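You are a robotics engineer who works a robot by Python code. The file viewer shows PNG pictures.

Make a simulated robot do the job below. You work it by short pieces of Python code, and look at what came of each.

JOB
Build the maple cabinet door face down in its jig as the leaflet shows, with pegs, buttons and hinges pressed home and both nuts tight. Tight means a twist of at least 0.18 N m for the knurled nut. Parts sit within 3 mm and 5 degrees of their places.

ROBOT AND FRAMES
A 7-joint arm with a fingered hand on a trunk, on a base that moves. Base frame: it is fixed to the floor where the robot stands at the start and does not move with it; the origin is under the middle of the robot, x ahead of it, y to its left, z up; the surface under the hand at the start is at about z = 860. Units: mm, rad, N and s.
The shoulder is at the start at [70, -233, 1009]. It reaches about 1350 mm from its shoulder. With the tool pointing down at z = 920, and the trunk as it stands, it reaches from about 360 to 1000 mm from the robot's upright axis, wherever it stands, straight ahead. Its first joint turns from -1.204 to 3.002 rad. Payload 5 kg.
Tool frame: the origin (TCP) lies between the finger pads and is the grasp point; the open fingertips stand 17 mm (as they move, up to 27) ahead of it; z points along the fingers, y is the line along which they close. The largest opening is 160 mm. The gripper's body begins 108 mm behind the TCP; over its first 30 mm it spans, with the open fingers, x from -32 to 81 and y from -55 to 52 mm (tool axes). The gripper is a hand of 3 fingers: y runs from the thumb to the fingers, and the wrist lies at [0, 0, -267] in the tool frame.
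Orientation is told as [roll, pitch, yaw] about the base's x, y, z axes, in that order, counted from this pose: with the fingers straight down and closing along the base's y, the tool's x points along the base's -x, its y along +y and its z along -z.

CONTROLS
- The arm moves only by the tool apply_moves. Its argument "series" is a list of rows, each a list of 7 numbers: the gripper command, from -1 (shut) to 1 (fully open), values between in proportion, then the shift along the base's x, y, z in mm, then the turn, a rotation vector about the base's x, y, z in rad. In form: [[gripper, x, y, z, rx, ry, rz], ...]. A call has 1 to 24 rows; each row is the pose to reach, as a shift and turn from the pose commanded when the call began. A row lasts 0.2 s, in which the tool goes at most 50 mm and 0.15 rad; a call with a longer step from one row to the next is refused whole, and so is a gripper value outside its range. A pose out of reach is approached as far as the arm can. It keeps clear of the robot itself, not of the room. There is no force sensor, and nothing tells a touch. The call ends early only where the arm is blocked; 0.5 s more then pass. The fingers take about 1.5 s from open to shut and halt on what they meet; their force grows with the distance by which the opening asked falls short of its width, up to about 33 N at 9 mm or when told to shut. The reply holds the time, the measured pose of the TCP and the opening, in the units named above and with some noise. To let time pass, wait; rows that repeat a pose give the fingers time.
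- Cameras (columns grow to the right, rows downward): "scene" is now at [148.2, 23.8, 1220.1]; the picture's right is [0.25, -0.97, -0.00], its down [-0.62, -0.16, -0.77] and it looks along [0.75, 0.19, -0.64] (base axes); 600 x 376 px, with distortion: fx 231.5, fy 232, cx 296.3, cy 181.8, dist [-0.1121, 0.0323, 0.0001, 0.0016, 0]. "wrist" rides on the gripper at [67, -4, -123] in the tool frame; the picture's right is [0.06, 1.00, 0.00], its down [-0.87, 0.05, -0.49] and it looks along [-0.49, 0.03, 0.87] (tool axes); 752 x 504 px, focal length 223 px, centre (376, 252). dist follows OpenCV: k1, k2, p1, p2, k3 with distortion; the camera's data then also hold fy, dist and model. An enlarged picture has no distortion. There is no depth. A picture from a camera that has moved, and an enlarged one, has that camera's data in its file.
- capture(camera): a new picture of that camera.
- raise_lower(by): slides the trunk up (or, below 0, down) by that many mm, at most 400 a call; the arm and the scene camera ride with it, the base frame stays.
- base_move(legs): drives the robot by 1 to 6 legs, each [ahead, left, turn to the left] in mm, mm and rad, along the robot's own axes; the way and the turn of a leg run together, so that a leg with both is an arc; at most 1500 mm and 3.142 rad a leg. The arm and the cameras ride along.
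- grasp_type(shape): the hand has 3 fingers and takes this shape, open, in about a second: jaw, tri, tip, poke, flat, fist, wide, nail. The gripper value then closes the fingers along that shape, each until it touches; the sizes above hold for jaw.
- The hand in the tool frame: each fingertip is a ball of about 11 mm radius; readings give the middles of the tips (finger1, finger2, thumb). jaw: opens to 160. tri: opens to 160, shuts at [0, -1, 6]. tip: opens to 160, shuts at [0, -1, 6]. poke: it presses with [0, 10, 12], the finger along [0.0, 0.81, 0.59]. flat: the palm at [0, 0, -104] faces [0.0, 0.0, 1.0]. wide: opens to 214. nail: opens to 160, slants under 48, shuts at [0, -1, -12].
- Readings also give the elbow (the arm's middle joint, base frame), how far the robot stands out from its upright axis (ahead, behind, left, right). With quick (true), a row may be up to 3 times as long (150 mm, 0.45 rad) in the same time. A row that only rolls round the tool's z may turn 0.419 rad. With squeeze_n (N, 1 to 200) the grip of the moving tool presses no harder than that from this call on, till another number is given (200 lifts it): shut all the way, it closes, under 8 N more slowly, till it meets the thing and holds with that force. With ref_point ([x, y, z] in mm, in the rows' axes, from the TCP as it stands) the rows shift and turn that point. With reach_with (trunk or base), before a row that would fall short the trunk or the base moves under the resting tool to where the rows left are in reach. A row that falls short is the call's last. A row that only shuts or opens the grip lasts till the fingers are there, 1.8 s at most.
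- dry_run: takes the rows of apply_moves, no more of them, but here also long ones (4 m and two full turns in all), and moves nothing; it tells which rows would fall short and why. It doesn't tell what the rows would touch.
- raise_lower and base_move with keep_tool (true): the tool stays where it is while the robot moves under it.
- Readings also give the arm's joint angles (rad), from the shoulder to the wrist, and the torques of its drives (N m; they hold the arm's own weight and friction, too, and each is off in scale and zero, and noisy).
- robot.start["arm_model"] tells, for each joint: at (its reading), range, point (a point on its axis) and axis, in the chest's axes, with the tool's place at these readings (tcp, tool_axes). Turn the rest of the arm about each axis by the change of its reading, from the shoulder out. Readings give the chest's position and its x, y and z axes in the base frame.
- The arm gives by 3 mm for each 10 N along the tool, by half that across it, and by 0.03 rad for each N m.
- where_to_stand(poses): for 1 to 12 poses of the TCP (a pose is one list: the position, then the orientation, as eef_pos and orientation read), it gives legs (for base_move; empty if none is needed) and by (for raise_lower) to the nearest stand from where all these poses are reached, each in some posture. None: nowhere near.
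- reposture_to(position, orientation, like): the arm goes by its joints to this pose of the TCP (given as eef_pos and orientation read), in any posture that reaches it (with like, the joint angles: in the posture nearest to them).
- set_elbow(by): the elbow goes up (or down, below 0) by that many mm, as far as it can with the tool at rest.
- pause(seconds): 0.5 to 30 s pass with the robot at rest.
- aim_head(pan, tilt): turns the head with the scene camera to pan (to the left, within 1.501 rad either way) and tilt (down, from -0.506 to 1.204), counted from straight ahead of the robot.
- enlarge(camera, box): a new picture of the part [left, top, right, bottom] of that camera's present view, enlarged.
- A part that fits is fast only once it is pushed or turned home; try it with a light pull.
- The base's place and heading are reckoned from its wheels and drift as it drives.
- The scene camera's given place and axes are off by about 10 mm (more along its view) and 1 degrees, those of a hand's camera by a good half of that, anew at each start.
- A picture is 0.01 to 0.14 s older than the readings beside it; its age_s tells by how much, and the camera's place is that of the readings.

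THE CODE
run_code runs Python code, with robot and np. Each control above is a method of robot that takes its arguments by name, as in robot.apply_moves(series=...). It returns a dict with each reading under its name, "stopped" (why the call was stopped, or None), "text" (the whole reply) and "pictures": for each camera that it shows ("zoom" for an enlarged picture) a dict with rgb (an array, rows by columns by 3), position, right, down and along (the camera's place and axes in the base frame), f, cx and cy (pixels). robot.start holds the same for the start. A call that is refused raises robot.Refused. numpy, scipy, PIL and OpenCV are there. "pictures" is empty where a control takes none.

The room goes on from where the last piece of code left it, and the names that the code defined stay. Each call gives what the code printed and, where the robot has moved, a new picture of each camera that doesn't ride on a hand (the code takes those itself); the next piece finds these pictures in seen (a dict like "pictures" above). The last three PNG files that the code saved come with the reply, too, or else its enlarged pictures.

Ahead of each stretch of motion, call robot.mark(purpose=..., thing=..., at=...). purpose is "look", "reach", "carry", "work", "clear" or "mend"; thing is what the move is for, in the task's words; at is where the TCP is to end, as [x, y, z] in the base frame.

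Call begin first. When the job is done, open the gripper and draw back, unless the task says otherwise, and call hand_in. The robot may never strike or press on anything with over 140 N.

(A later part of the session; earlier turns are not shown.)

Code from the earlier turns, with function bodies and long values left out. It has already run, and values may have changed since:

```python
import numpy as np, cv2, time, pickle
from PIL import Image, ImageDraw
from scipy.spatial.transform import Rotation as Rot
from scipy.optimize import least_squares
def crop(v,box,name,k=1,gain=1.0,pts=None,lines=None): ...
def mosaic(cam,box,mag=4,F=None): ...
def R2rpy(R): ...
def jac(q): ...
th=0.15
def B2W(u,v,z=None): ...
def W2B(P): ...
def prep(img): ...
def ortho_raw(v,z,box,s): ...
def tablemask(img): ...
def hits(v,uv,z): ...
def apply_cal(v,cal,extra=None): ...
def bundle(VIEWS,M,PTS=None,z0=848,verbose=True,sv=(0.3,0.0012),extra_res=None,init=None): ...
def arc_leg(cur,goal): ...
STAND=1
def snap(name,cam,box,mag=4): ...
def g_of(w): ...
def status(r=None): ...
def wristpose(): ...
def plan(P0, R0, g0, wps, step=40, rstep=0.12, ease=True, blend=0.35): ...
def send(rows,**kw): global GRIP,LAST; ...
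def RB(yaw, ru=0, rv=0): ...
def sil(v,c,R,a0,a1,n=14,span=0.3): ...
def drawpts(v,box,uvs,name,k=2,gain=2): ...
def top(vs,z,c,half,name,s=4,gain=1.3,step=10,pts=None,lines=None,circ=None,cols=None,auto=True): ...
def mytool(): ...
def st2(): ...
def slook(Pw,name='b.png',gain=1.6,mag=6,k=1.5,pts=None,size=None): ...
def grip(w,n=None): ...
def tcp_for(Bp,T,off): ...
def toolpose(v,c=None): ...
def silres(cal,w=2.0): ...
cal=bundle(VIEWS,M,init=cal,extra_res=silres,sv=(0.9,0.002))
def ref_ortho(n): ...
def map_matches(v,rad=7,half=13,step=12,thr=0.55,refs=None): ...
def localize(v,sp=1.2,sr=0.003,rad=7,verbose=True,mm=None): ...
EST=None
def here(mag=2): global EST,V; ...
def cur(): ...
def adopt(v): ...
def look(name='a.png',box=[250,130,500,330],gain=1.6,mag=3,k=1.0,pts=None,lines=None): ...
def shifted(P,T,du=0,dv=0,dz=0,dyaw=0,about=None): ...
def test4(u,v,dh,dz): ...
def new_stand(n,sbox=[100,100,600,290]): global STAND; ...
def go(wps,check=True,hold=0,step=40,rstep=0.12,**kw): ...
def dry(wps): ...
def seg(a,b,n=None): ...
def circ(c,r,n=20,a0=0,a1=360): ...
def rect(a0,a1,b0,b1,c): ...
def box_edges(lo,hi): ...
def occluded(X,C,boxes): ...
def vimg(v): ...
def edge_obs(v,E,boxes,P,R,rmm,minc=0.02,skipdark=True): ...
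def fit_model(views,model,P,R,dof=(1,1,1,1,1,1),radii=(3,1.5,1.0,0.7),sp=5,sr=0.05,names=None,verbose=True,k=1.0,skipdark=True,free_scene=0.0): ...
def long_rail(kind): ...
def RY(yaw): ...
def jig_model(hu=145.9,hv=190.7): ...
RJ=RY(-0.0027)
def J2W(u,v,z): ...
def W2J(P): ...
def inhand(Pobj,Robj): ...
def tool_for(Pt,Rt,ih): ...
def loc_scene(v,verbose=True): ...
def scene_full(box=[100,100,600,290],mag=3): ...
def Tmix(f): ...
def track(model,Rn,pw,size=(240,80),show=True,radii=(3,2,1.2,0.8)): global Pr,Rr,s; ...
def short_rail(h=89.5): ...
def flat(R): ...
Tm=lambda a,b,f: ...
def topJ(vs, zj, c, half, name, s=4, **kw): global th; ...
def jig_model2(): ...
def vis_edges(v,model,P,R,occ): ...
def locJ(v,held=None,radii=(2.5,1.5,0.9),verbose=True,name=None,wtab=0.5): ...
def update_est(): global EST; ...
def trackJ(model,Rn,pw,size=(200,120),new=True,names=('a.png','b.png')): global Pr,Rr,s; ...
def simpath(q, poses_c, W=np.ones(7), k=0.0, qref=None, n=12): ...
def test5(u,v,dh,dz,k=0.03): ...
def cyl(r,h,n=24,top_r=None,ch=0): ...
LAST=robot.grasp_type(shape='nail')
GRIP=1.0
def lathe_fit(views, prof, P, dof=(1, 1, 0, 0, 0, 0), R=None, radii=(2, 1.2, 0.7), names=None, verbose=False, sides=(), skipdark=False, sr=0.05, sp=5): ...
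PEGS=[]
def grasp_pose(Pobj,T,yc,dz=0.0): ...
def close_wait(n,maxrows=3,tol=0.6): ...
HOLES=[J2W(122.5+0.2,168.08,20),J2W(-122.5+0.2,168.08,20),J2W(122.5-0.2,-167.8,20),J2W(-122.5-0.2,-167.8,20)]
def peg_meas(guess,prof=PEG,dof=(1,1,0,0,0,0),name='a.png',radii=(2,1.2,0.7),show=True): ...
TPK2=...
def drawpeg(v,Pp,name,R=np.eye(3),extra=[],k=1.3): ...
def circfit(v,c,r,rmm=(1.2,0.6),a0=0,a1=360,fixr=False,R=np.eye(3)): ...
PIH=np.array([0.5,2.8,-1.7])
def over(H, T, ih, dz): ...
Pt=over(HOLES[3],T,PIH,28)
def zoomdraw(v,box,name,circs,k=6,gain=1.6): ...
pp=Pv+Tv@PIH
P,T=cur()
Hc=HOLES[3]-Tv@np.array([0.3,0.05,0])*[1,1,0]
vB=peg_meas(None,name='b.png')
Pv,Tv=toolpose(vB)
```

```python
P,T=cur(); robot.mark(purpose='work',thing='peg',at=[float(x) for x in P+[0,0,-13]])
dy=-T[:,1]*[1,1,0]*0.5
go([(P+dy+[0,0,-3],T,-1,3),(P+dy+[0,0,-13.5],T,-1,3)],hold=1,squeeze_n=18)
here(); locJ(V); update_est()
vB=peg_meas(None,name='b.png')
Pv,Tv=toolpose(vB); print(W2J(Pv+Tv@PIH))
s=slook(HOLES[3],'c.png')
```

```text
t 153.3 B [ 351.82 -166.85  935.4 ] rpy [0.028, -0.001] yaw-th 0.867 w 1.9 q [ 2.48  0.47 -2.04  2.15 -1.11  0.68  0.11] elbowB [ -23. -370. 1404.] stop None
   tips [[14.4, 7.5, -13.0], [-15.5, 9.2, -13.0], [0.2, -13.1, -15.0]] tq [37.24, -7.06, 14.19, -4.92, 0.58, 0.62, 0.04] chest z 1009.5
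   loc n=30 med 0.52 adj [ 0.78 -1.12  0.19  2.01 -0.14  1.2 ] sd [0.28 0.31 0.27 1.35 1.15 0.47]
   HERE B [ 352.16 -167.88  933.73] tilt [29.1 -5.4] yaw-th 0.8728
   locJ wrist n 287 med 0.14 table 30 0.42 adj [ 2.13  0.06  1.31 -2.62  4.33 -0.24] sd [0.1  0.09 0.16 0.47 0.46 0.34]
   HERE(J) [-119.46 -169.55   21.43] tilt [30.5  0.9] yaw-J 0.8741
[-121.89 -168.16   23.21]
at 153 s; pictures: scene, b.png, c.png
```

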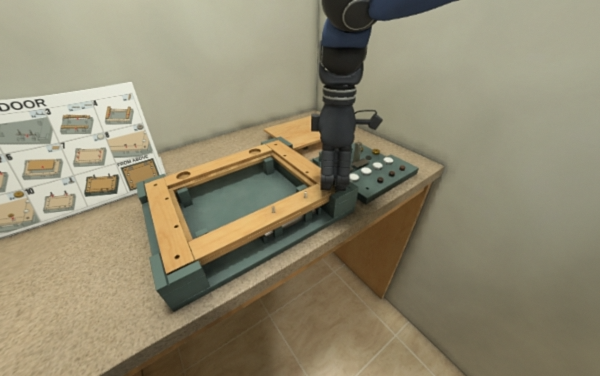

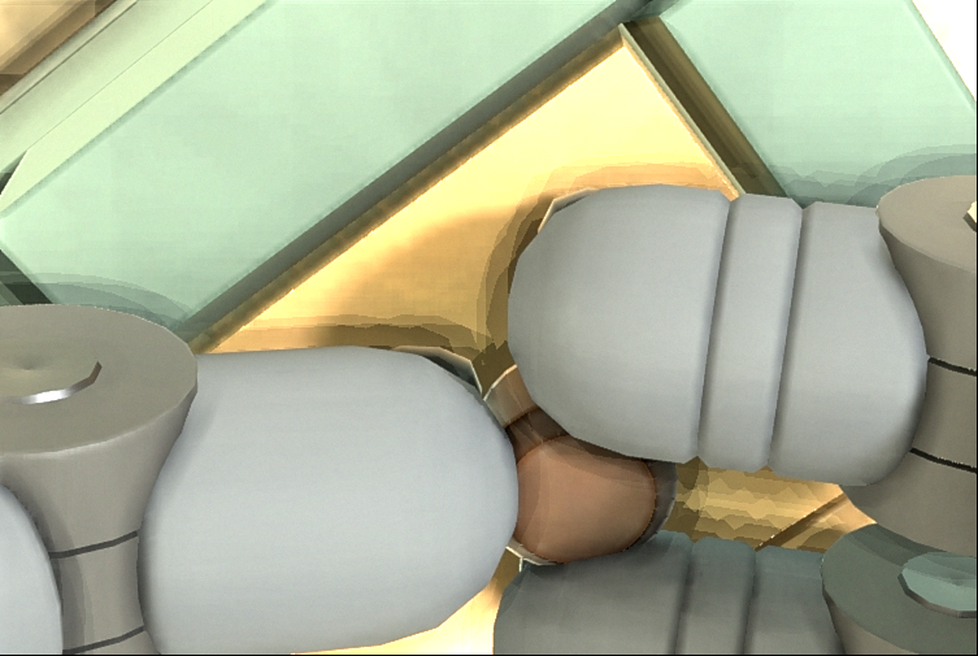

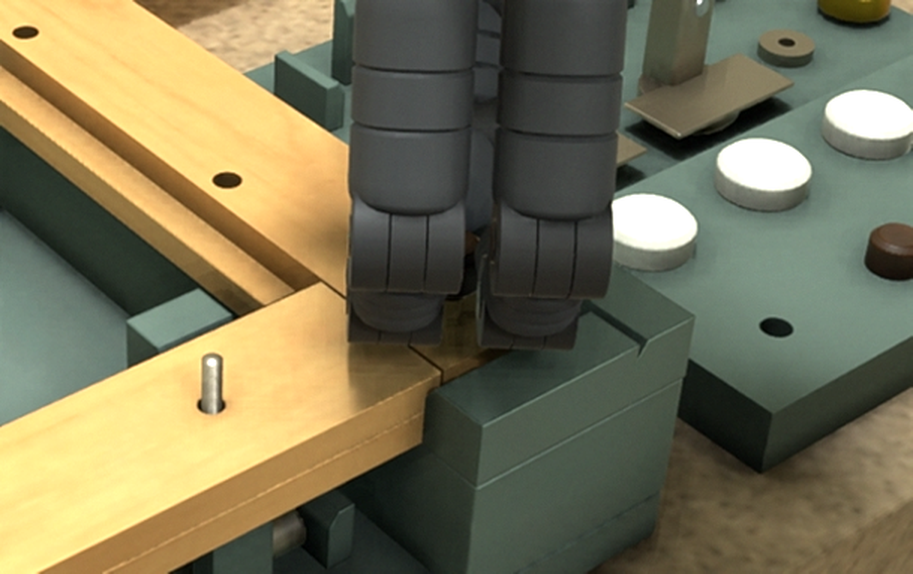

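```python
def peg_height(v,H,z0,r=5.9,ht=11,name=None,rng=(-1.5,9)):
    # height of the head's base above the rail, the axis taken through the hole
    best=None
    for dz in np.arange(rng[0],rng[1],1.0):
        c=np.array([H[0],H[1],H[2]+dz+ht]); o=edge_obs(v,circ((0,0,0),r,48),[],c,np.eye(3),0.8,skipdark=False)
        if len(o)<5: continue
        d=((v.proj(c+o[:,:3])-o[:,3:5])*o[:,5:7]).sum(1)/o[:,7]; sc=np.exp(-(d/0.25)**2).sum()
        if best is None or sc>best[0]: best=(sc,dz)
    c,_,n=circfit(v,[H[0],H[1],H[2]+best[1]+ht],r,fixr=True)
    # slide along the ray to the hole's axis
    d=(c-v.pos); t=((H-v.pos)[:2]@d[:2])/(d[:2]@d[:2]); X=v.pos+t*d
    return X[2]-H[2]-ht,np.linalg.norm((X-H)[:2]),best
print(peg_height(vB,HOLES[3],0))
P,T=cur()
# the commanded pose is ~4 mm below the present one
rows=[[g_of(12),0,0,3,0,0,0],[g_of(14),0,0,5,0,0,0],[g_of(14),0,0,10,0,0,0],[g_of(10),0,0,15,0,0,0],[-1,0,0,17,0,0,0],[-1,0,0,17.1,0,0,0]]
send(rows,squeeze_n=200); status()
here(); locJ(V); update_est()
vB=peg_meas(None,name='b.png'); print(peg_height(vB,HOLES[3],0))
s=slook(HOLES[3],'c.png')
```

```text
(np.float64(5.5866047825504666), np.float64(0.03375277523129008), (np.float64(22.88693048628343), np.float64(5.5)))
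t 155.0 B [ 350.48 -168.36  947.9 ] rpy [0.029, -0.001] yaw-th 0.867 w 0.0 q [ 2.49  0.47 -2.03  2.14 -1.13  0.7   0.1 ] elbowB [ -30. -366. 1408.] stop None
   tips [[15.2, 9.4, -12.4], [-14.6, 7.4, -12.3], [0.8, -12.1, -14.0]] tq [44.63, -4.29, 18.75, -11.76, 0.37, -0.25, 0.0] chest z 1009.3
   loc n=28 med 0.51 adj [-0.45  1.22 -0.24  0.28 -2.2  -3.61] sd [0.32 0.38 0.27 1.63 1.24 0.52]
   HERE B [ 351.32 -167.02  947.28] tilt [30.5 -2. ] yaw-th 0.8677
   locJ wrist n 283 med 0.15 table 28 0.57 adj [ 1.07  0.11  0.41  0.66  2.17 -0.17] sd [0.12 0.09 0.18 0.47 0.51 0.35]
   HERE(J) [-120.65 -170.16   34.83] tilt [34.5 -0.1] yaw-J 0.8738
(np.float64(5.540372946914772), np.float64(0.3540916146655074), (np.float64(8.2294939005485), np.float64(5.5)))
at 155 s; pictures: scene, b.png, c.png
```

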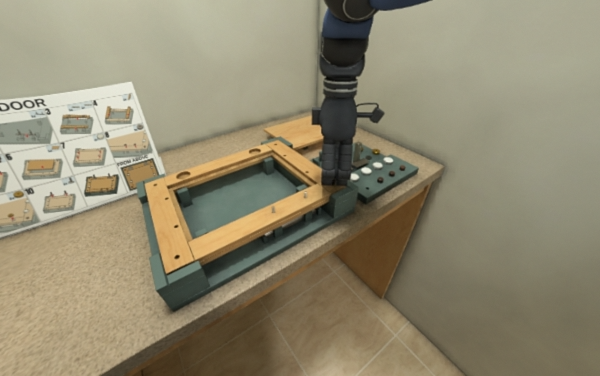

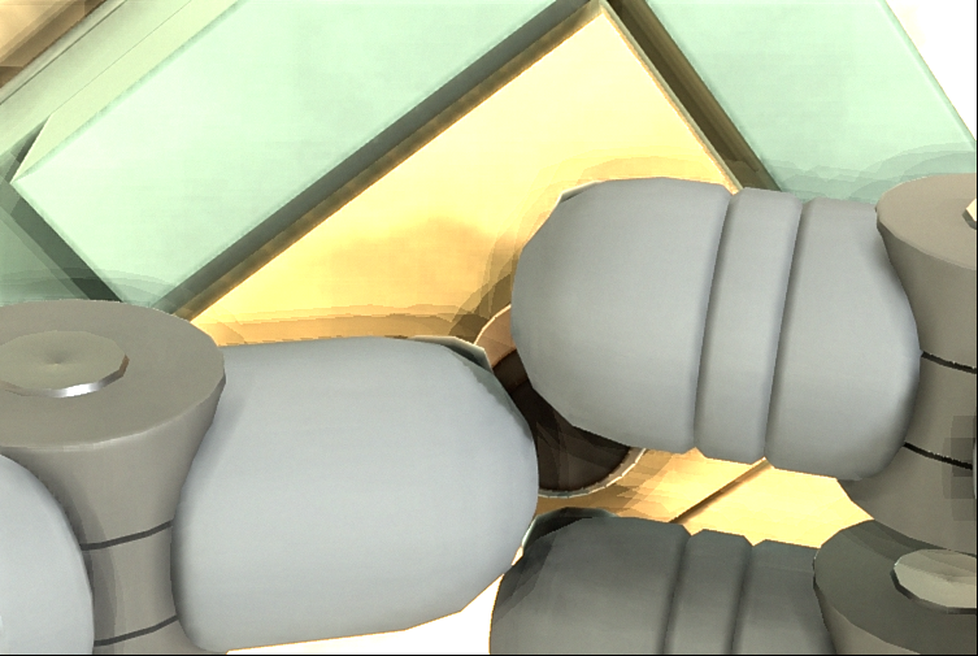

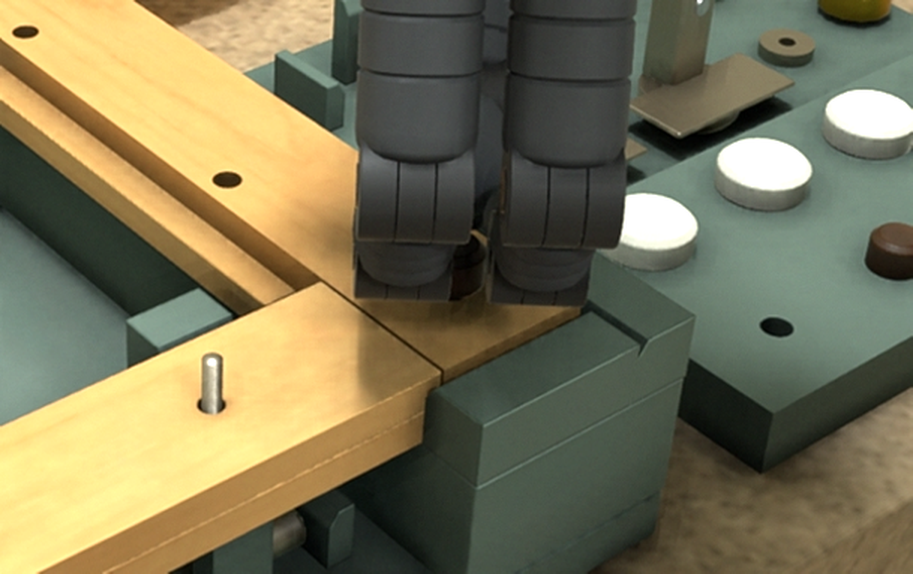

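```python
P,T=cur(); z0=LAST['eef_pos'][2]
dxy=(HOLES[3]-(P+T@np.array([0.3,2.6,-4])))*[1,1,0]; print(dxy)
robot.mark(purpose='work',thing='peg',at=[float(P[0]),float(P[1]),937.0])
go([(P+dxy+[0,0,-4],T,-1,4),(P+dxy+[0,0,-23],T,-1,4)],hold=1)
print('commanded',z0-23,'reached',LAST['eef_pos'][2])
here(); locJ(V); update_est()
vB=peg_meas(None,name='b.png'); print(peg_height(vB,HOLES[3],0))
s=slook(HOLES[3],'c.png')
```

```text
[-0.12  1.01 -0.  ]
t 157.1 B [ 353.78 -167.25  935.7 ] rpy [0.027, -0.004] yaw-th 0.868 w 0.0 q [ 2.48  0.47 -2.04  2.15 -1.11  0.68  0.11] elbowB [ -25. -372. 1404.] stop None
   tips [[15.1, 4.6, -15.5], [-15.0, 4.0, -15.0], [0.2, -6.4, -18.4]] tq [23.4, -11.16, 6.39, 2.48, 1.48, 1.06, -0.03] chest z 1006.8
commanded 924.9 reached 935.7
   loc n=31 med 0.26 adj [-0.09 -0.16  0.17  0.03  0.05  0.9 ] sd [0.29 0.29 0.27 1.29 1.18 0.41]
   HERE B [ 352.9  -168.25  935.28] tilt [25.9 -7. ] yaw-th 0.8707
   locJ wrist n 257 med 0.16 table 31 0.40 adj [ 1.4  -0.41  0.85  0.67  4.05  0.86] sd [0.1  0.07 0.17 0.46 0.44 0.29]
   HERE(J) [-118.71 -170.62   22.89] tilt [29.7 -5.4] yaw-J 0.8734
(np.float64(1.583698662252118), np.float64(0.22230926770629733), (np.float64(7.418767914456964), np.float64(1.5)))
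at 157 s; pictures: scene, b.png, c.png
```

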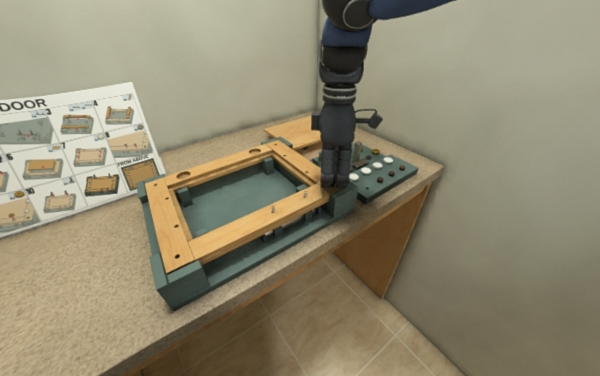

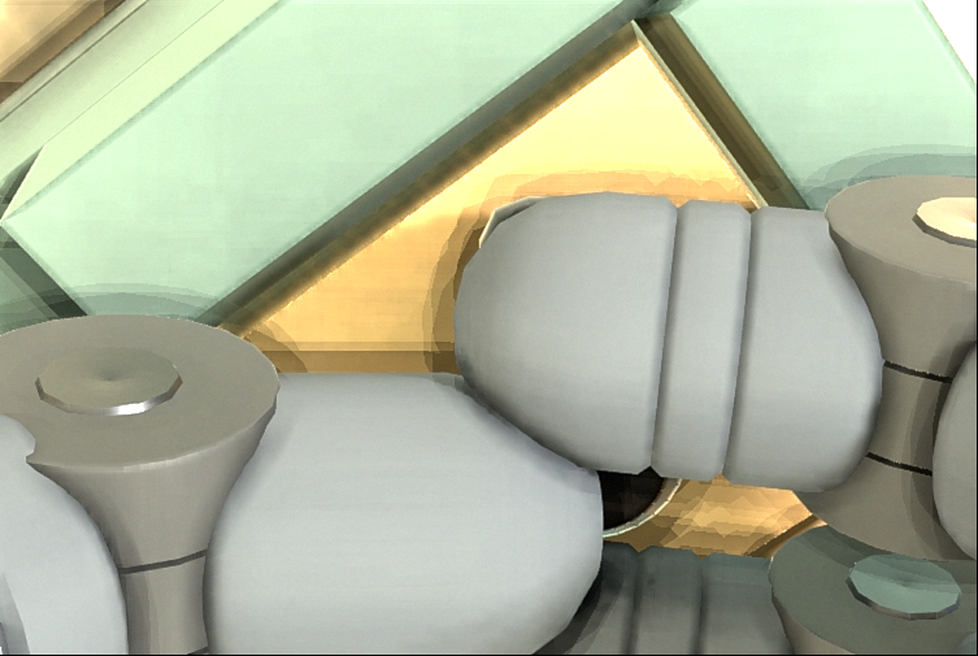

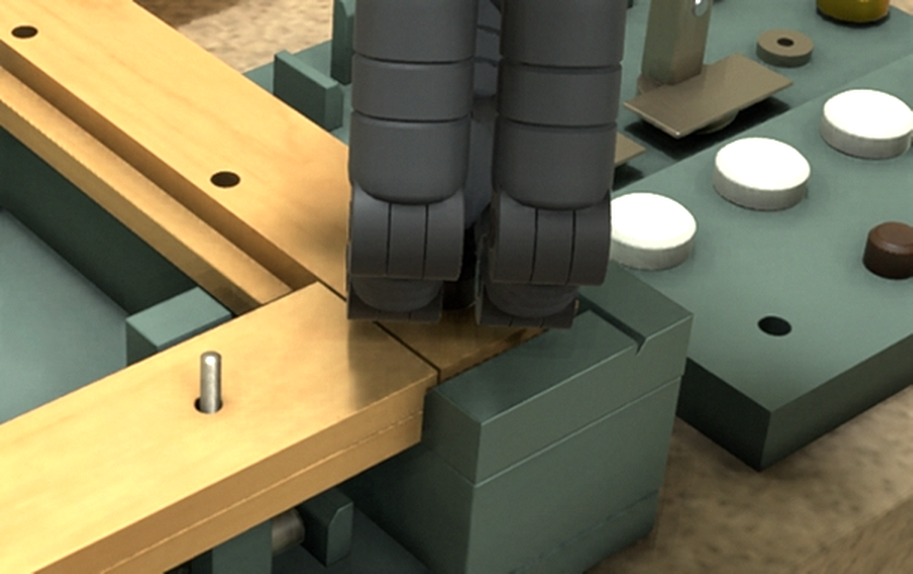

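```python
H=HOLES[3]
zoomdraw(vB,[440,340,560,440],'b.png',[(H+[0,0,9],8,(255,0,0)),(H+[0,0,11],8,(0,0,255))],k=7)
s=slook(H,None); locJ(s) if False else None
uv=s.proj(H[None])[0].astype(int)
zoomdraw(s,[uv[0]-50,uv[1]-70,uv[0]+50,uv[1]+30],'c.png',[(H,8,(255,0,0)),(H+[0,0,9],8,(0,0,255))],k=8,gain=3)
```

```text
at 157 s; pictures: b.png, c.png
```

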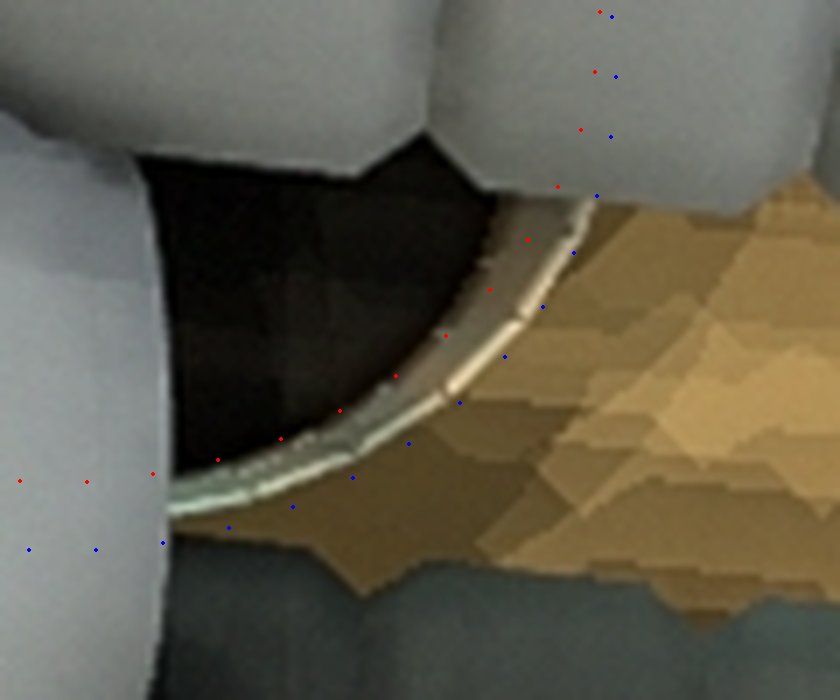

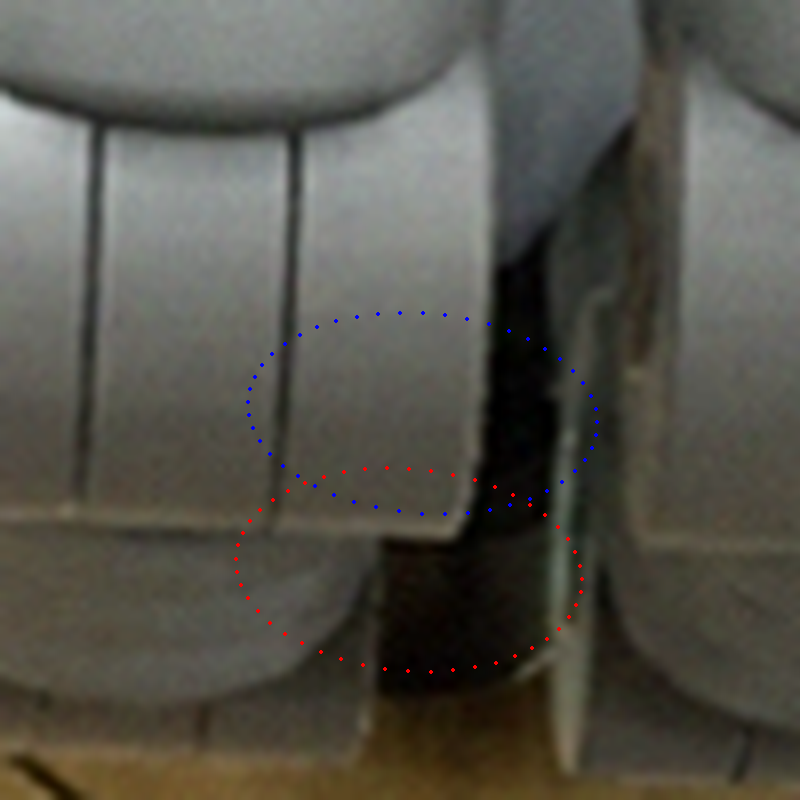

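```python
s0=s
send([[-1,0,0,-2.5,0,0,0],[-1,0,0,-5,0,0,0],[-1,0,0,-5,0,0,0]]); status()
here(); locJ(V); update_est()
vB=peg_meas(None,name=None)
zoomdraw(vB,[440,340,560,440],'b.png',[(H+[0,0,9],8,(255,0,0)),(H+[0,0,11],8,(0,0,255))],k=7)
s=slook(H,None)
uv=s.proj(H[None])[0].astype(int)
zoomdraw(s,[uv[0]-50,uv[1]-70,uv[0]+50,uv[1]+30],'c.png',[(H,8,(255,0,0)),(H+[0,0,9],8,(0,0,255))],k=8,gain=3)
```

```text
t 157.9 B [ 353.67 -166.62  934.3 ] rpy [0.028, -0.007] yaw-th 0.869 w 1.1 q [ 2.47  0.47 -2.04  2.15 -1.11  0.68  0.11] elbowB [ -24. -373. 1401.] stop None
   tips [[15.2, 3.4, -16.1], [-14.6, 2.9, -17.1], [-0.2, -6.3, -20.5]] tq [18.48, -12.09, 3.48, 6.09, 1.59, 1.23, -0.09] chest z 1006.9
   loc n=30 med 0.19 adj [-0.37 -0.33 -0.94 -0.67 -0.94 -0.58] sd [0.28 0.28 0.26 1.27 1.13 0.39]
   HERE B [ 353.24 -167.82  934.21] tilt [26. -6.] yaw-th 0.8689
   locJ wrist n 275 med 0.14 table 30 0.65 adj [ 1.01 -0.63 -0.44 -1.54  1.8   1.05] sd [0.1  0.08 0.16 0.46 0.45 0.3 ]
   HERE(J) [-118.44 -170.39   21.57] tilt [27.9 -3.8] yaw-J 0.8732
at 158 s; pictures: scene, b.png, c.png
```

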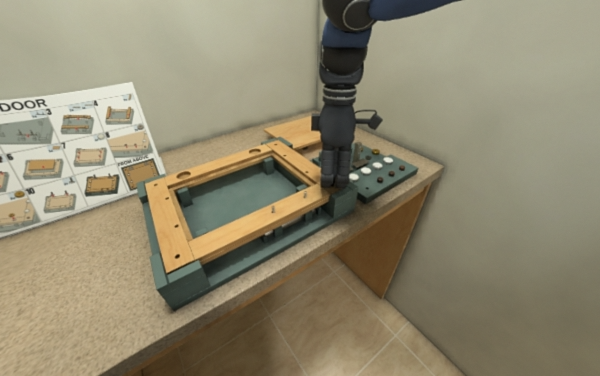

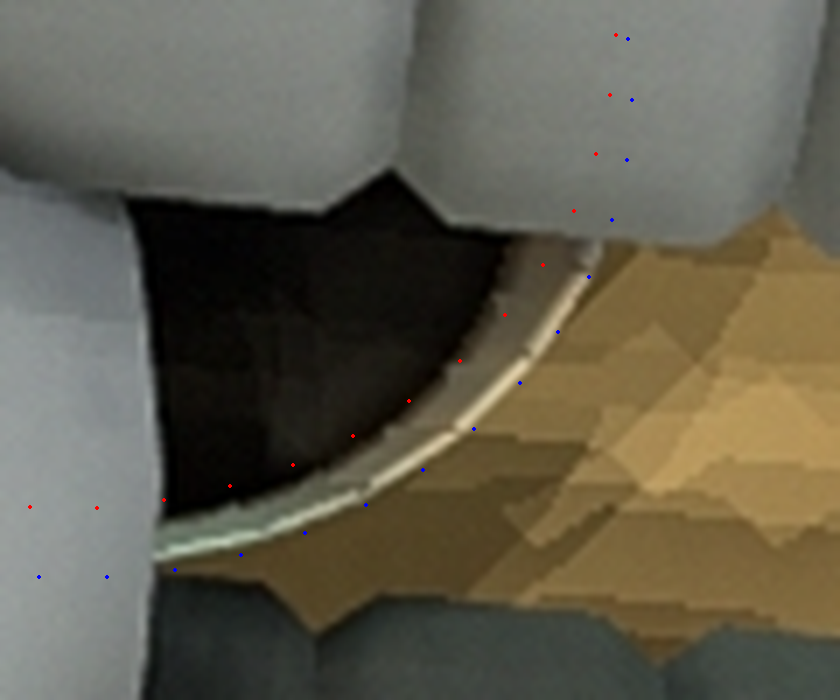

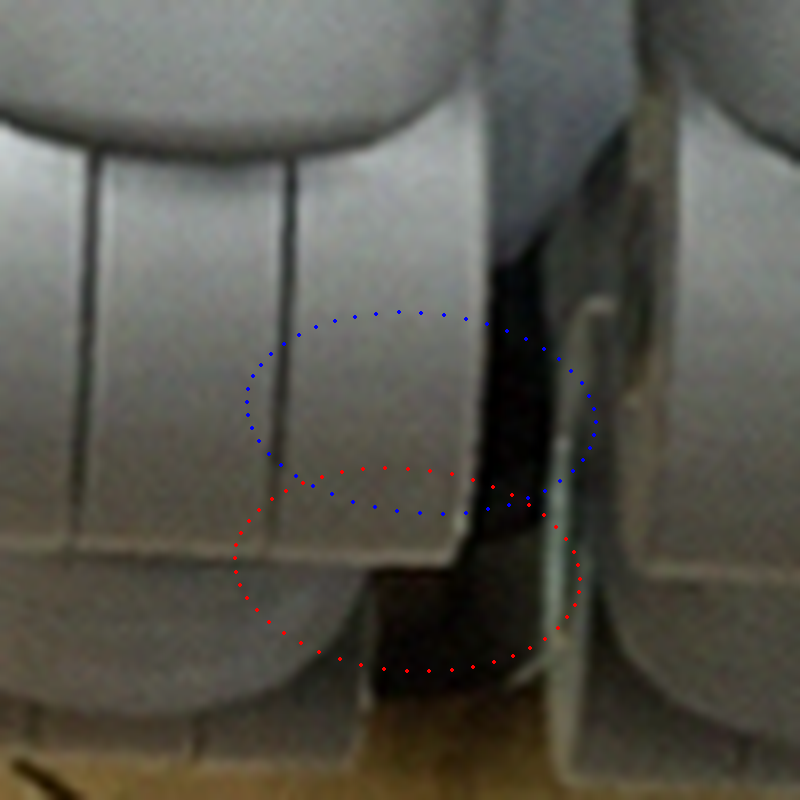

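```python
def go_rel_cmd(dz_cmd): pass
# the commanded pose lies below the measured one while pressing: keep that in mind for the first rows
def lift_then(wps,sag,up,g=None,**kw):
    """leave a press: rows are counted from the commanded pose, which is 'sag' (vector) from the measured one"""
    global EST
    P,T=cur(); Pc=P+sag; EST=(LAST['clock'],Pc,T,None)
    return go([(Pc+[0,0,-sag[2]+up],wps[0][1],GRIP if g is None else g,14)]+wps,**kw)
T=TPK2; P,_=cur()
Pg=grasp_pose(PEGS[1],T,3.2); Pg[2]=878.5
robot.mark(purpose='reach',thing='peg',at=[float(x) for x in Pg])
sag=np.array([*(-RJ@np.array([2.0,-1.2,0]))[:2],919.9-934.3])
EST=(LAST['clock'],P,TPK2,None)
lift_then([(B2W(345,-235,965),T,g_of(19)),(Pg+B2W(0,12,62),T,g_of(19)),(Pg+[0,0,24],T,g_of(19),20)],sag,22,hold=2,step=36)
def meas_small(P0,prof,box=[312,185,437,269],name='a.png',radii=(2.5,1.2,0.7)):
    v=look(None,box=box,mag=6); Pv,Tv=toolpose(v)
    p,_=lathe_fit([v],prof,P0,names=name,verbose=True,radii=radii,skipdark=True)
    print('   in tool',Tv.T@(p-Pv),'TCP(B)',W2B(Pv)); return p,Pv,Tv,v
PEG=[(5.9,11,'t'),(8,9,'t'),(8,0,'b')]
p,Pv,Tv,v=meas_small(PEGS[1],PEG)
s=slook(HOLES[3],'c.png')
```

```text
t 160.4 B [ 332.9  -326.82  901.9 ] rpy [0.031, -0.002] yaw-th 0.869 w 16.3 q [ 2.47  0.61 -2.24  2.04 -1.18  0.61 -0.24] elbowB [ -79. -417. 1369.] stop None
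   tips [[15.5, 20.1, -11.0], [-15.4, 18.3, -12.5], [-0.5, -21.1, -12.7]] tq [49.09, -10.42, 20.41, -9.75, 0.17, -0.22, 0.06] chest z 1007.5
   lathe n [72] med [0.14] B [ 330.73 -327.48  881.74] axis(B) [   0.    0. 1000.]
   in tool [ 0.3   0.67 18.15] TCP(B) [ 331.86 -328.07  899.86]
at 160 s; pictures: scene, a.png, c.png
```

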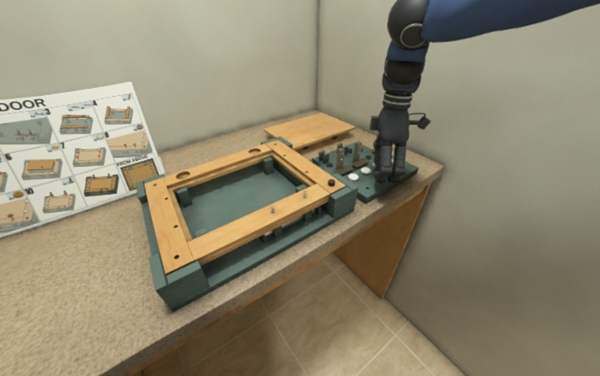

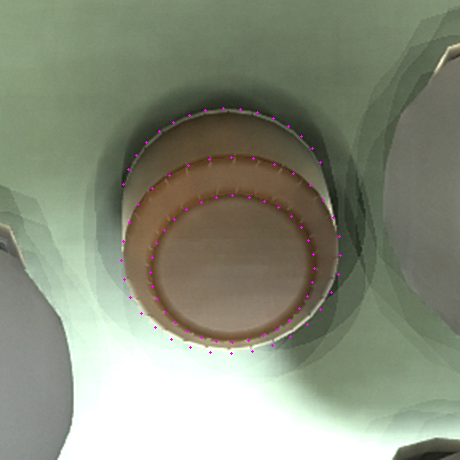

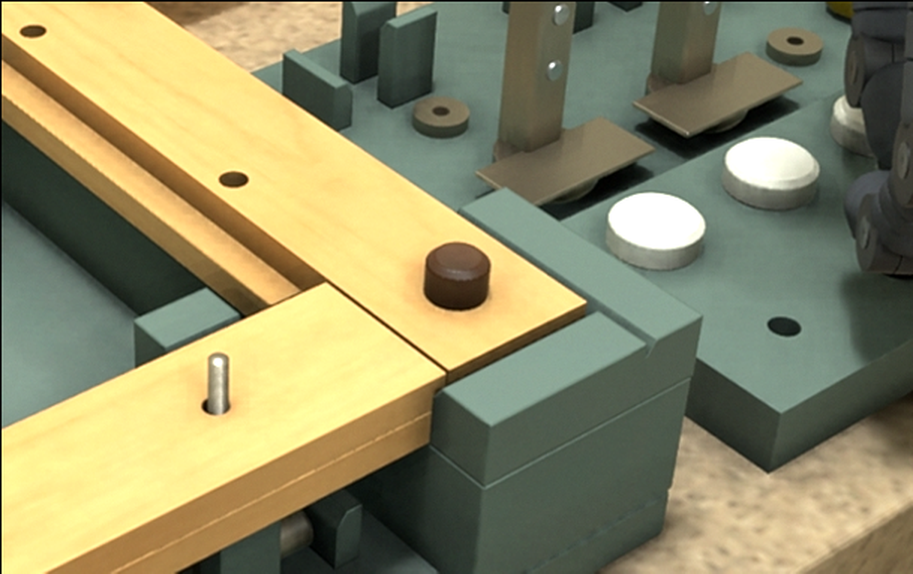

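```python
zs=[]
for i in range(6):
    P_,T_=mytool(); zs.append([*W2B(P_),*(R2rpy(T_)*1000)])
print(np.array(zs))
def scene_loc(box=[130,120,400,300],mag=4):
    s=scene_full(); 
    return s
```

```text
[[ 331.86 -328.07  899.86   31.71   -1.04 1021.13]
 [ 331.86 -328.07  899.86   31.71   -1.04 1021.13]
 [ 331.86 -328.07  899.86   31.71   -1.04 1021.13]
 [ 331.86 -328.07  899.86   31.71   -1.04 1021.13]
 [ 331.86 -328.07  899.86   31.71   -1.04 1021.13]
 [ 331.86 -328.07  899.86   31.71   -1.04 1021.13]]
at 160 s; pictures: none, as the robot has not moved
```

```python
ZB=881.3
PEGS=[B2W(332.3,-277.45-50*i,ZB) for i in range(4)]; BTNS=[B2W(382.25,-277.35-50*i,ZB) for i in range(4)]
BTN=[(14.1,7.8,'t'),(14.1,0,'b')]
ONTRAY={'p':[0,1,1,1],'b':[1,1,1,1]}
def ledges(v,P,prof):
    C=v.pos-P; a=np.degrees(np.arctan2(C[1],C[0])); E=[]
    for r,z,k in prof: E.append(circ((0,0,z),r,24) if k=='t' else circ((0,0,z),r,12,a-75,a+75))
    return np.vstack(E)
def locT(v,radii=(2.5,1.2,0.7),name=None,skip=None):
    items=[(PEGS[i],PEG if ONTRAY['p'][i] else [(4.4,0,'t')]) for i in range(4) if skip!=('p',i)]+[(BTNS[i],BTN if ONTRAY['b'][i] else [(4.4,0,'t')]) for i in range(4) if skip!=('b',i)]
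    x=np.zeros(6); setp=lambda x:apply_cal(v,cal,x*[1,1,1,1e-3,1e-3,1e-3]); setp(x)
    for rmm in radii:
        O=[]
        for p,prof in items:
            o=edge_obs(v,ledges(v,p,prof),[],p,np.eye(3),rmm,skipdark=True); o[:,:3]+=p; O.append(o)
        o=np.vstack(O)
        def f(x,raw=False):
            setp(x); d=((v.proj(o[:,:3])-o[:,3:5])*o[:,5:7]).sum(1)/o[:,7]
            if raw: return d
            d=d/max(0.2,rmm/5); return np.concatenate([np.sign(d)*np.sqrt(np.log1p(d*d))*min(1,np.sqrt(100/len(d))),x[:3]/1.5,x[3:]/2.0])
        res=least_squares(f,x); x=res.x; setp(x)
    v.extra=x*[1,1,1,1e-3,1e-3,1e-3]; d=f(x,True)
    print('   locT n',len(d),'med %.2f'%np.median(np.abs(d)),'adj',x,'sd',np.sqrt(np.diag(np.linalg.inv(res.jac.T@res.jac))))
    if name:
        im=crop(v,[0,0,v.img.shape[1],v.img.shape[0]],name,1,1.3); dr=ImageDraw.Draw(im)
        for a,dd in zip(v.proj(o[:,:3]),d): dr.ellipse([a[0]-1.5,a[1]-1.5,a[0]+1.5,a[1]+1.5],fill=(255,0,255) if abs(dd)<0.4 else (255,0,0))
        im.save(name)
    return v
def hereT(name=None,skip=None):
    global V,EST
    V=mosaic('wrist',[100,0,500,330],3); V.stand=STAND; V.tips=np.array(LAST['fingertips']); locT(V,name=name,skip=skip)
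    P,T=toolpose(V); EST=(LAST['clock'],P,T,V); o=R2rpy(T); print('   HERE(T) B',W2B(P),'tilt',(o[:2]*1000).round(1),'yaw-th %.4f'%(o[2]-th)); return P,T
hereT('a.png')
p,Pv,Tv,v=meas_small(PEGS[1],PEG,name='b.png')
def sceneJ(box=[130,130,380,310],mag=4,name=None):
    s=mosaic('scene',box,mag); s.stand=STAND; loc_scene(s,verbose=False); locJ(s,name=name); return s
def slookJ(Pw,ref,**kw):
    v=slook(Pw,None,**kw); v.pos=ref.pos.copy(); v.R=ref.R.copy(); return v
SJ=sceneJ()
s=slookJ(HOLES[3],SJ)
print(lathe_fit([s],PEG,HOLES[3],dof=(0,0,1,0,0,0),names='c.png',verbose=True)[0]-HOLES[3])
```

```text
locT n 225 med 0.11 adj [ 0.88 -0.61  1.36  0.54 -1.78  2.45] sd [0.23 0.2  0.18 1.12 1.6  0.68]
   HERE(T) B [ 332.74 -328.68  901.3 ] tilt [30.5 -2.4] yaw-th 0.8736
   lathe n [69] med [0.17] B [ 332.02 -327.36  881.3 ] axis(B) [   0.    0. 1000.]
   in tool [-0.51  0.79 20.04] TCP(B) [ 332.74 -328.68  901.3 ]
   locJ scene n 999 med 0.22 table 252 0.06 adj [ 1.68 -0.95  0.16  0.36  0.61 -0.06] sd [0.1  0.15 0.13 0.21 0.15 0.19]
   lathe n [54] med [0.21] B [ 349.85 -165.72  932.55] axis(B) [   0.    0. 1000.]
[ 0.    0.   -0.45]
at 160 s; pictures: a.png, b.png, c.png
```

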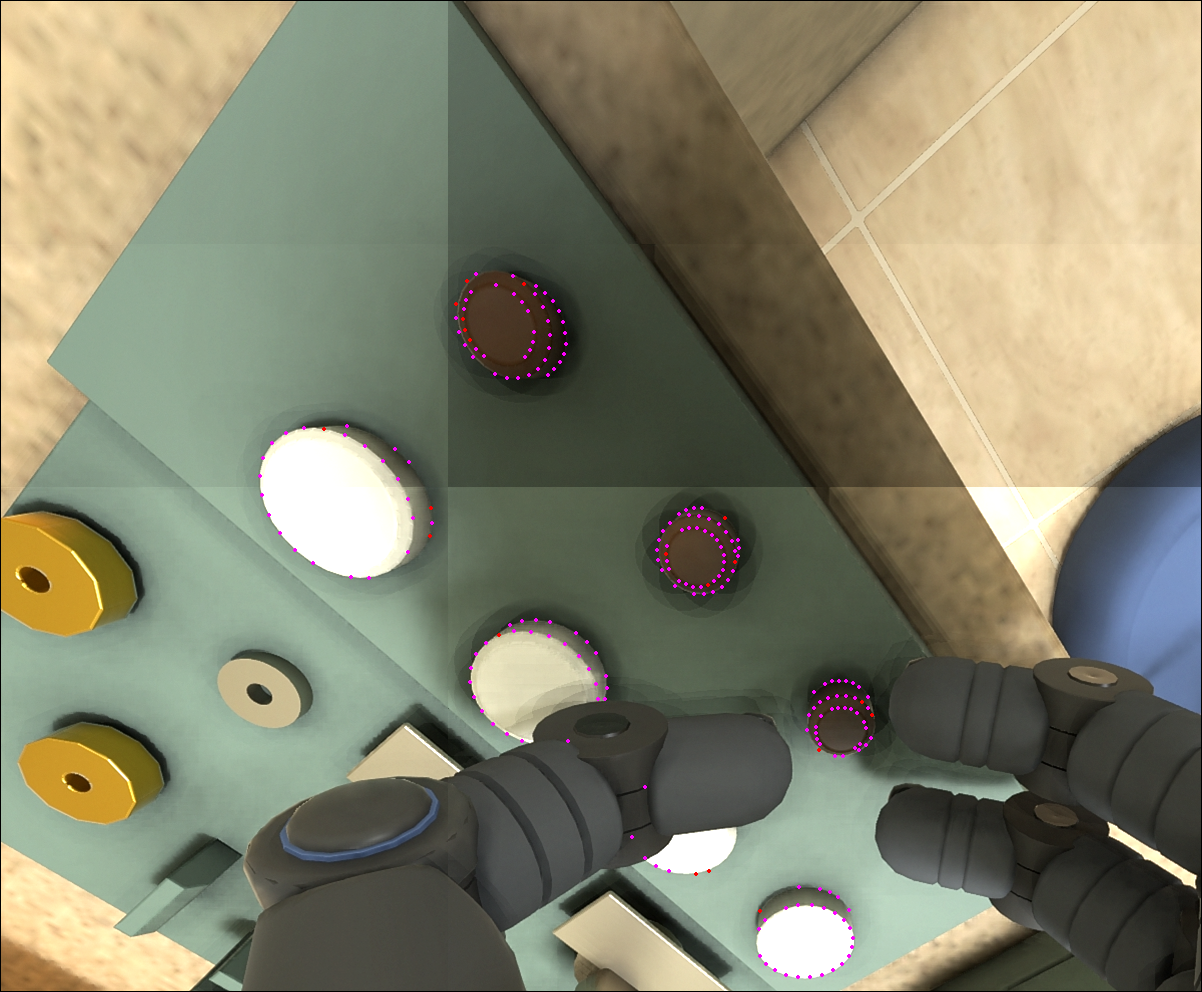

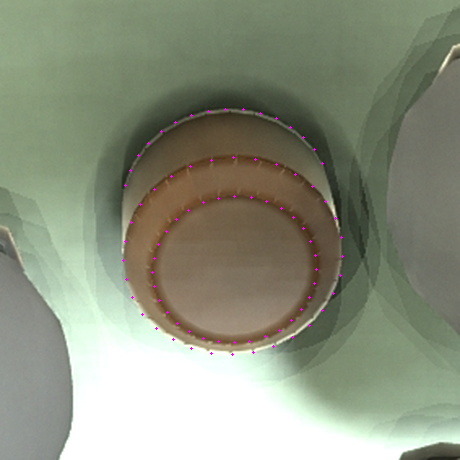

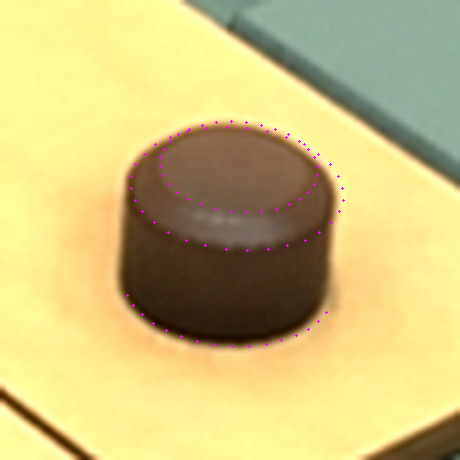

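```python
def down_grip(p,yc=3.1,xc=0.3,zg=878.5,w=19,sq=5,T=None):
    T=TPK2 if T is None else T
    Pg=p-T@np.array([xc,yc,0]); Pg[2]=zg
    go([(Pg+[0,0,12],T,g_of(w),8),(Pg,T,g_of(w),6)],hold=1)
    send([[-1,0,0,0,0,0,0],[-1,0,0,-0.1,0,0,0],[-1,0,0,0,0,0,0],[-1,0,0,-0.1,0,0,0]],squeeze_n=sq); status()
down_grip(p)
hereT(skip=('p',1)); v=peg_meas(None,name='b.png')
```

```text
t 161.7 B [ 336.86 -328.73  879.8 ] rpy [0.026, -0.002] yaw-th 0.869 w 17.2 q [ 2.44  0.61 -2.26  2.05 -1.15  0.58 -0.23] elbowB [ -72. -422. 1358.] stop None
   tips [[14.4, 19.8, -12.4], [-15.4, 18.3, -12.5], [-0.5, -20.9, -14.2]] tq [43.09, -10.46, 16.72, -7.84, 0.33, -0.08, -0.03] chest z 1007.0
t 163.0 B [ 336.57 -327.98  879.7 ] rpy [0.03, -0.002] yaw-th 0.870 w 5.5 q [ 2.44  0.61 -2.26  2.04 -1.16  0.58 -0.23] elbowB [ -72. -422. 1358.] stop None
   tips [[15.2, 12.3, -11.6], [-14.2, 10.5, -11.4], [0.4, -15.7, -14.0]] tq [44.42, -11.59, 17.69, -7.6, 0.13, -0.02, 0.02] chest z 1006.9
   locT n 165 med 0.12 adj [ 0.9  -0.55  0.48 -0.66  0.31  2.59] sd [0.19 0.17 0.16 1.1  1.6  0.75]
   HERE(T) B [ 336.68 -329.23  879.79] tilt [29.5 -0.5] yaw-th 0.8720
at 163 s; pictures: scene, b.png
```

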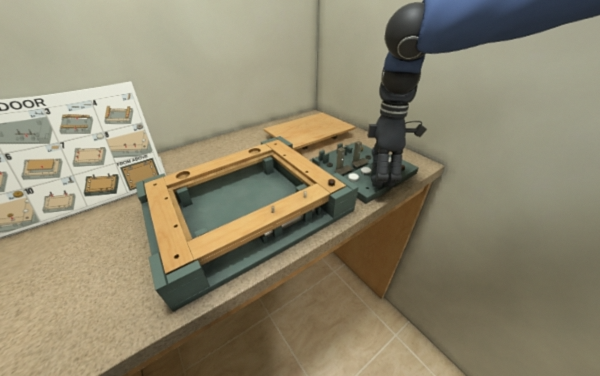

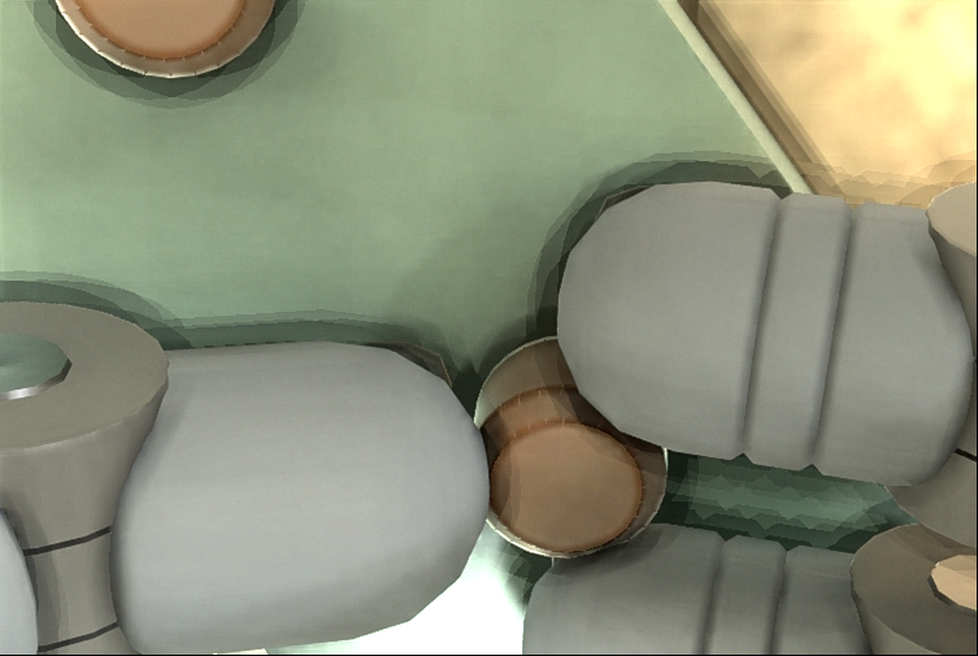

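```python
robot.mark(purpose='carry',thing='peg',at=[float(x) for x in over(HOLES[2],TPK2,PIH,8)])
def lift_small(zs=(1.5,3.5,7,12,18,25,33),sq=5):
    send([[-1,0,0,z,0,0,0] for z in zs],squeeze_n=sq); status()
lift_small()
v=peg_meas(None,name='b.png')
```

```text
t 165.0 B [ 335.14 -327.36  911.2 ] rpy [0.03, -0.002] yaw-th 0.870 w 2.8 q [ 2.48  0.6  -2.24  2.02 -1.19  0.63 -0.25] elbowB [ -79. -417. 1371.] stop None
   tips [[15.5, 10.7, -12.0], [-14.2, 10.5, -11.4], [-0.1, -14.7, -11.9]] tq [48.13, -10.86, 19.94, -10.31, 0.21, -0.23, -0.04] chest z 1006.9
at 165 s; pictures: scene, b.png
```

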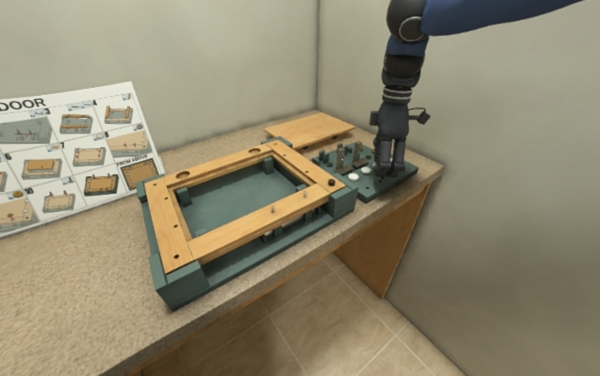

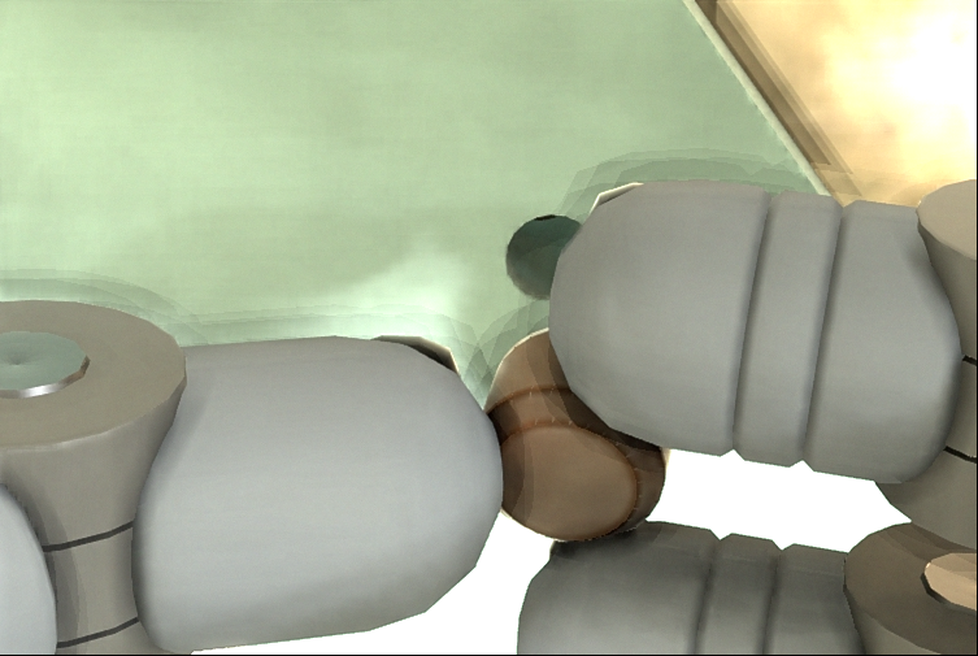

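```python
hereT(skip=('p',1)); ONTRAY['p'][1]=0
v=peg_meas(None,name=None); Pv,Tv=toolpose(v)
def peg_pose(v,R0=np.eye(3),ih=None,name='b.png',prof=None):
    Pv,Tv=toolpose(v); prof=prof or PEG
    p,R=lathe_fit([v],prof,Pv+Tv@(PIH if ih is None else ih),dof=(1,1,1,1,1,0),R=R0,radii=(1.2,0.8,0.5,0.4),names=name,verbose=True,sr=0.4,sp=1.5,sides=[(8,0,9)])
    print('   base in tool',Tv.T@(p-Pv),'axis in tool',(Tv.T@R[:,2]).round(3).tolist()); return p,R
Rg=Rot.from_rotvec(Tv[:,0]*-0.25).as_matrix(); print(Tv.T@Rg[:,2])
p,R=peg_pose(v,Rg,np.array([0.8,4.8,-1]))
crop(v,[340,220,560,440],'a.png',4,2.2)
s=slook(Pv,'c.png',gain=2.5)
```

```text
locT n 184 med 0.13 adj [ 0.24  0.09  1.49 -0.32  0.33  1.11] sd [0.26 0.22 0.19 1.17 1.69 0.64]
   HERE(T) B [ 336.52 -328.39  911.45] tilt [30.8 -1.2] yaw-th 0.8725
[-0.   -0.22 -0.98]
   lathe n [47] med [0.06] B [ 332.17 -325.55  910.34] axis(B) [253. -12. 967.]
   base in tool [0.63 5.12 1.27] axis in tool [-0.155, -0.171, -0.973]
at 165 s; pictures: b.png, a.png, c.png
```

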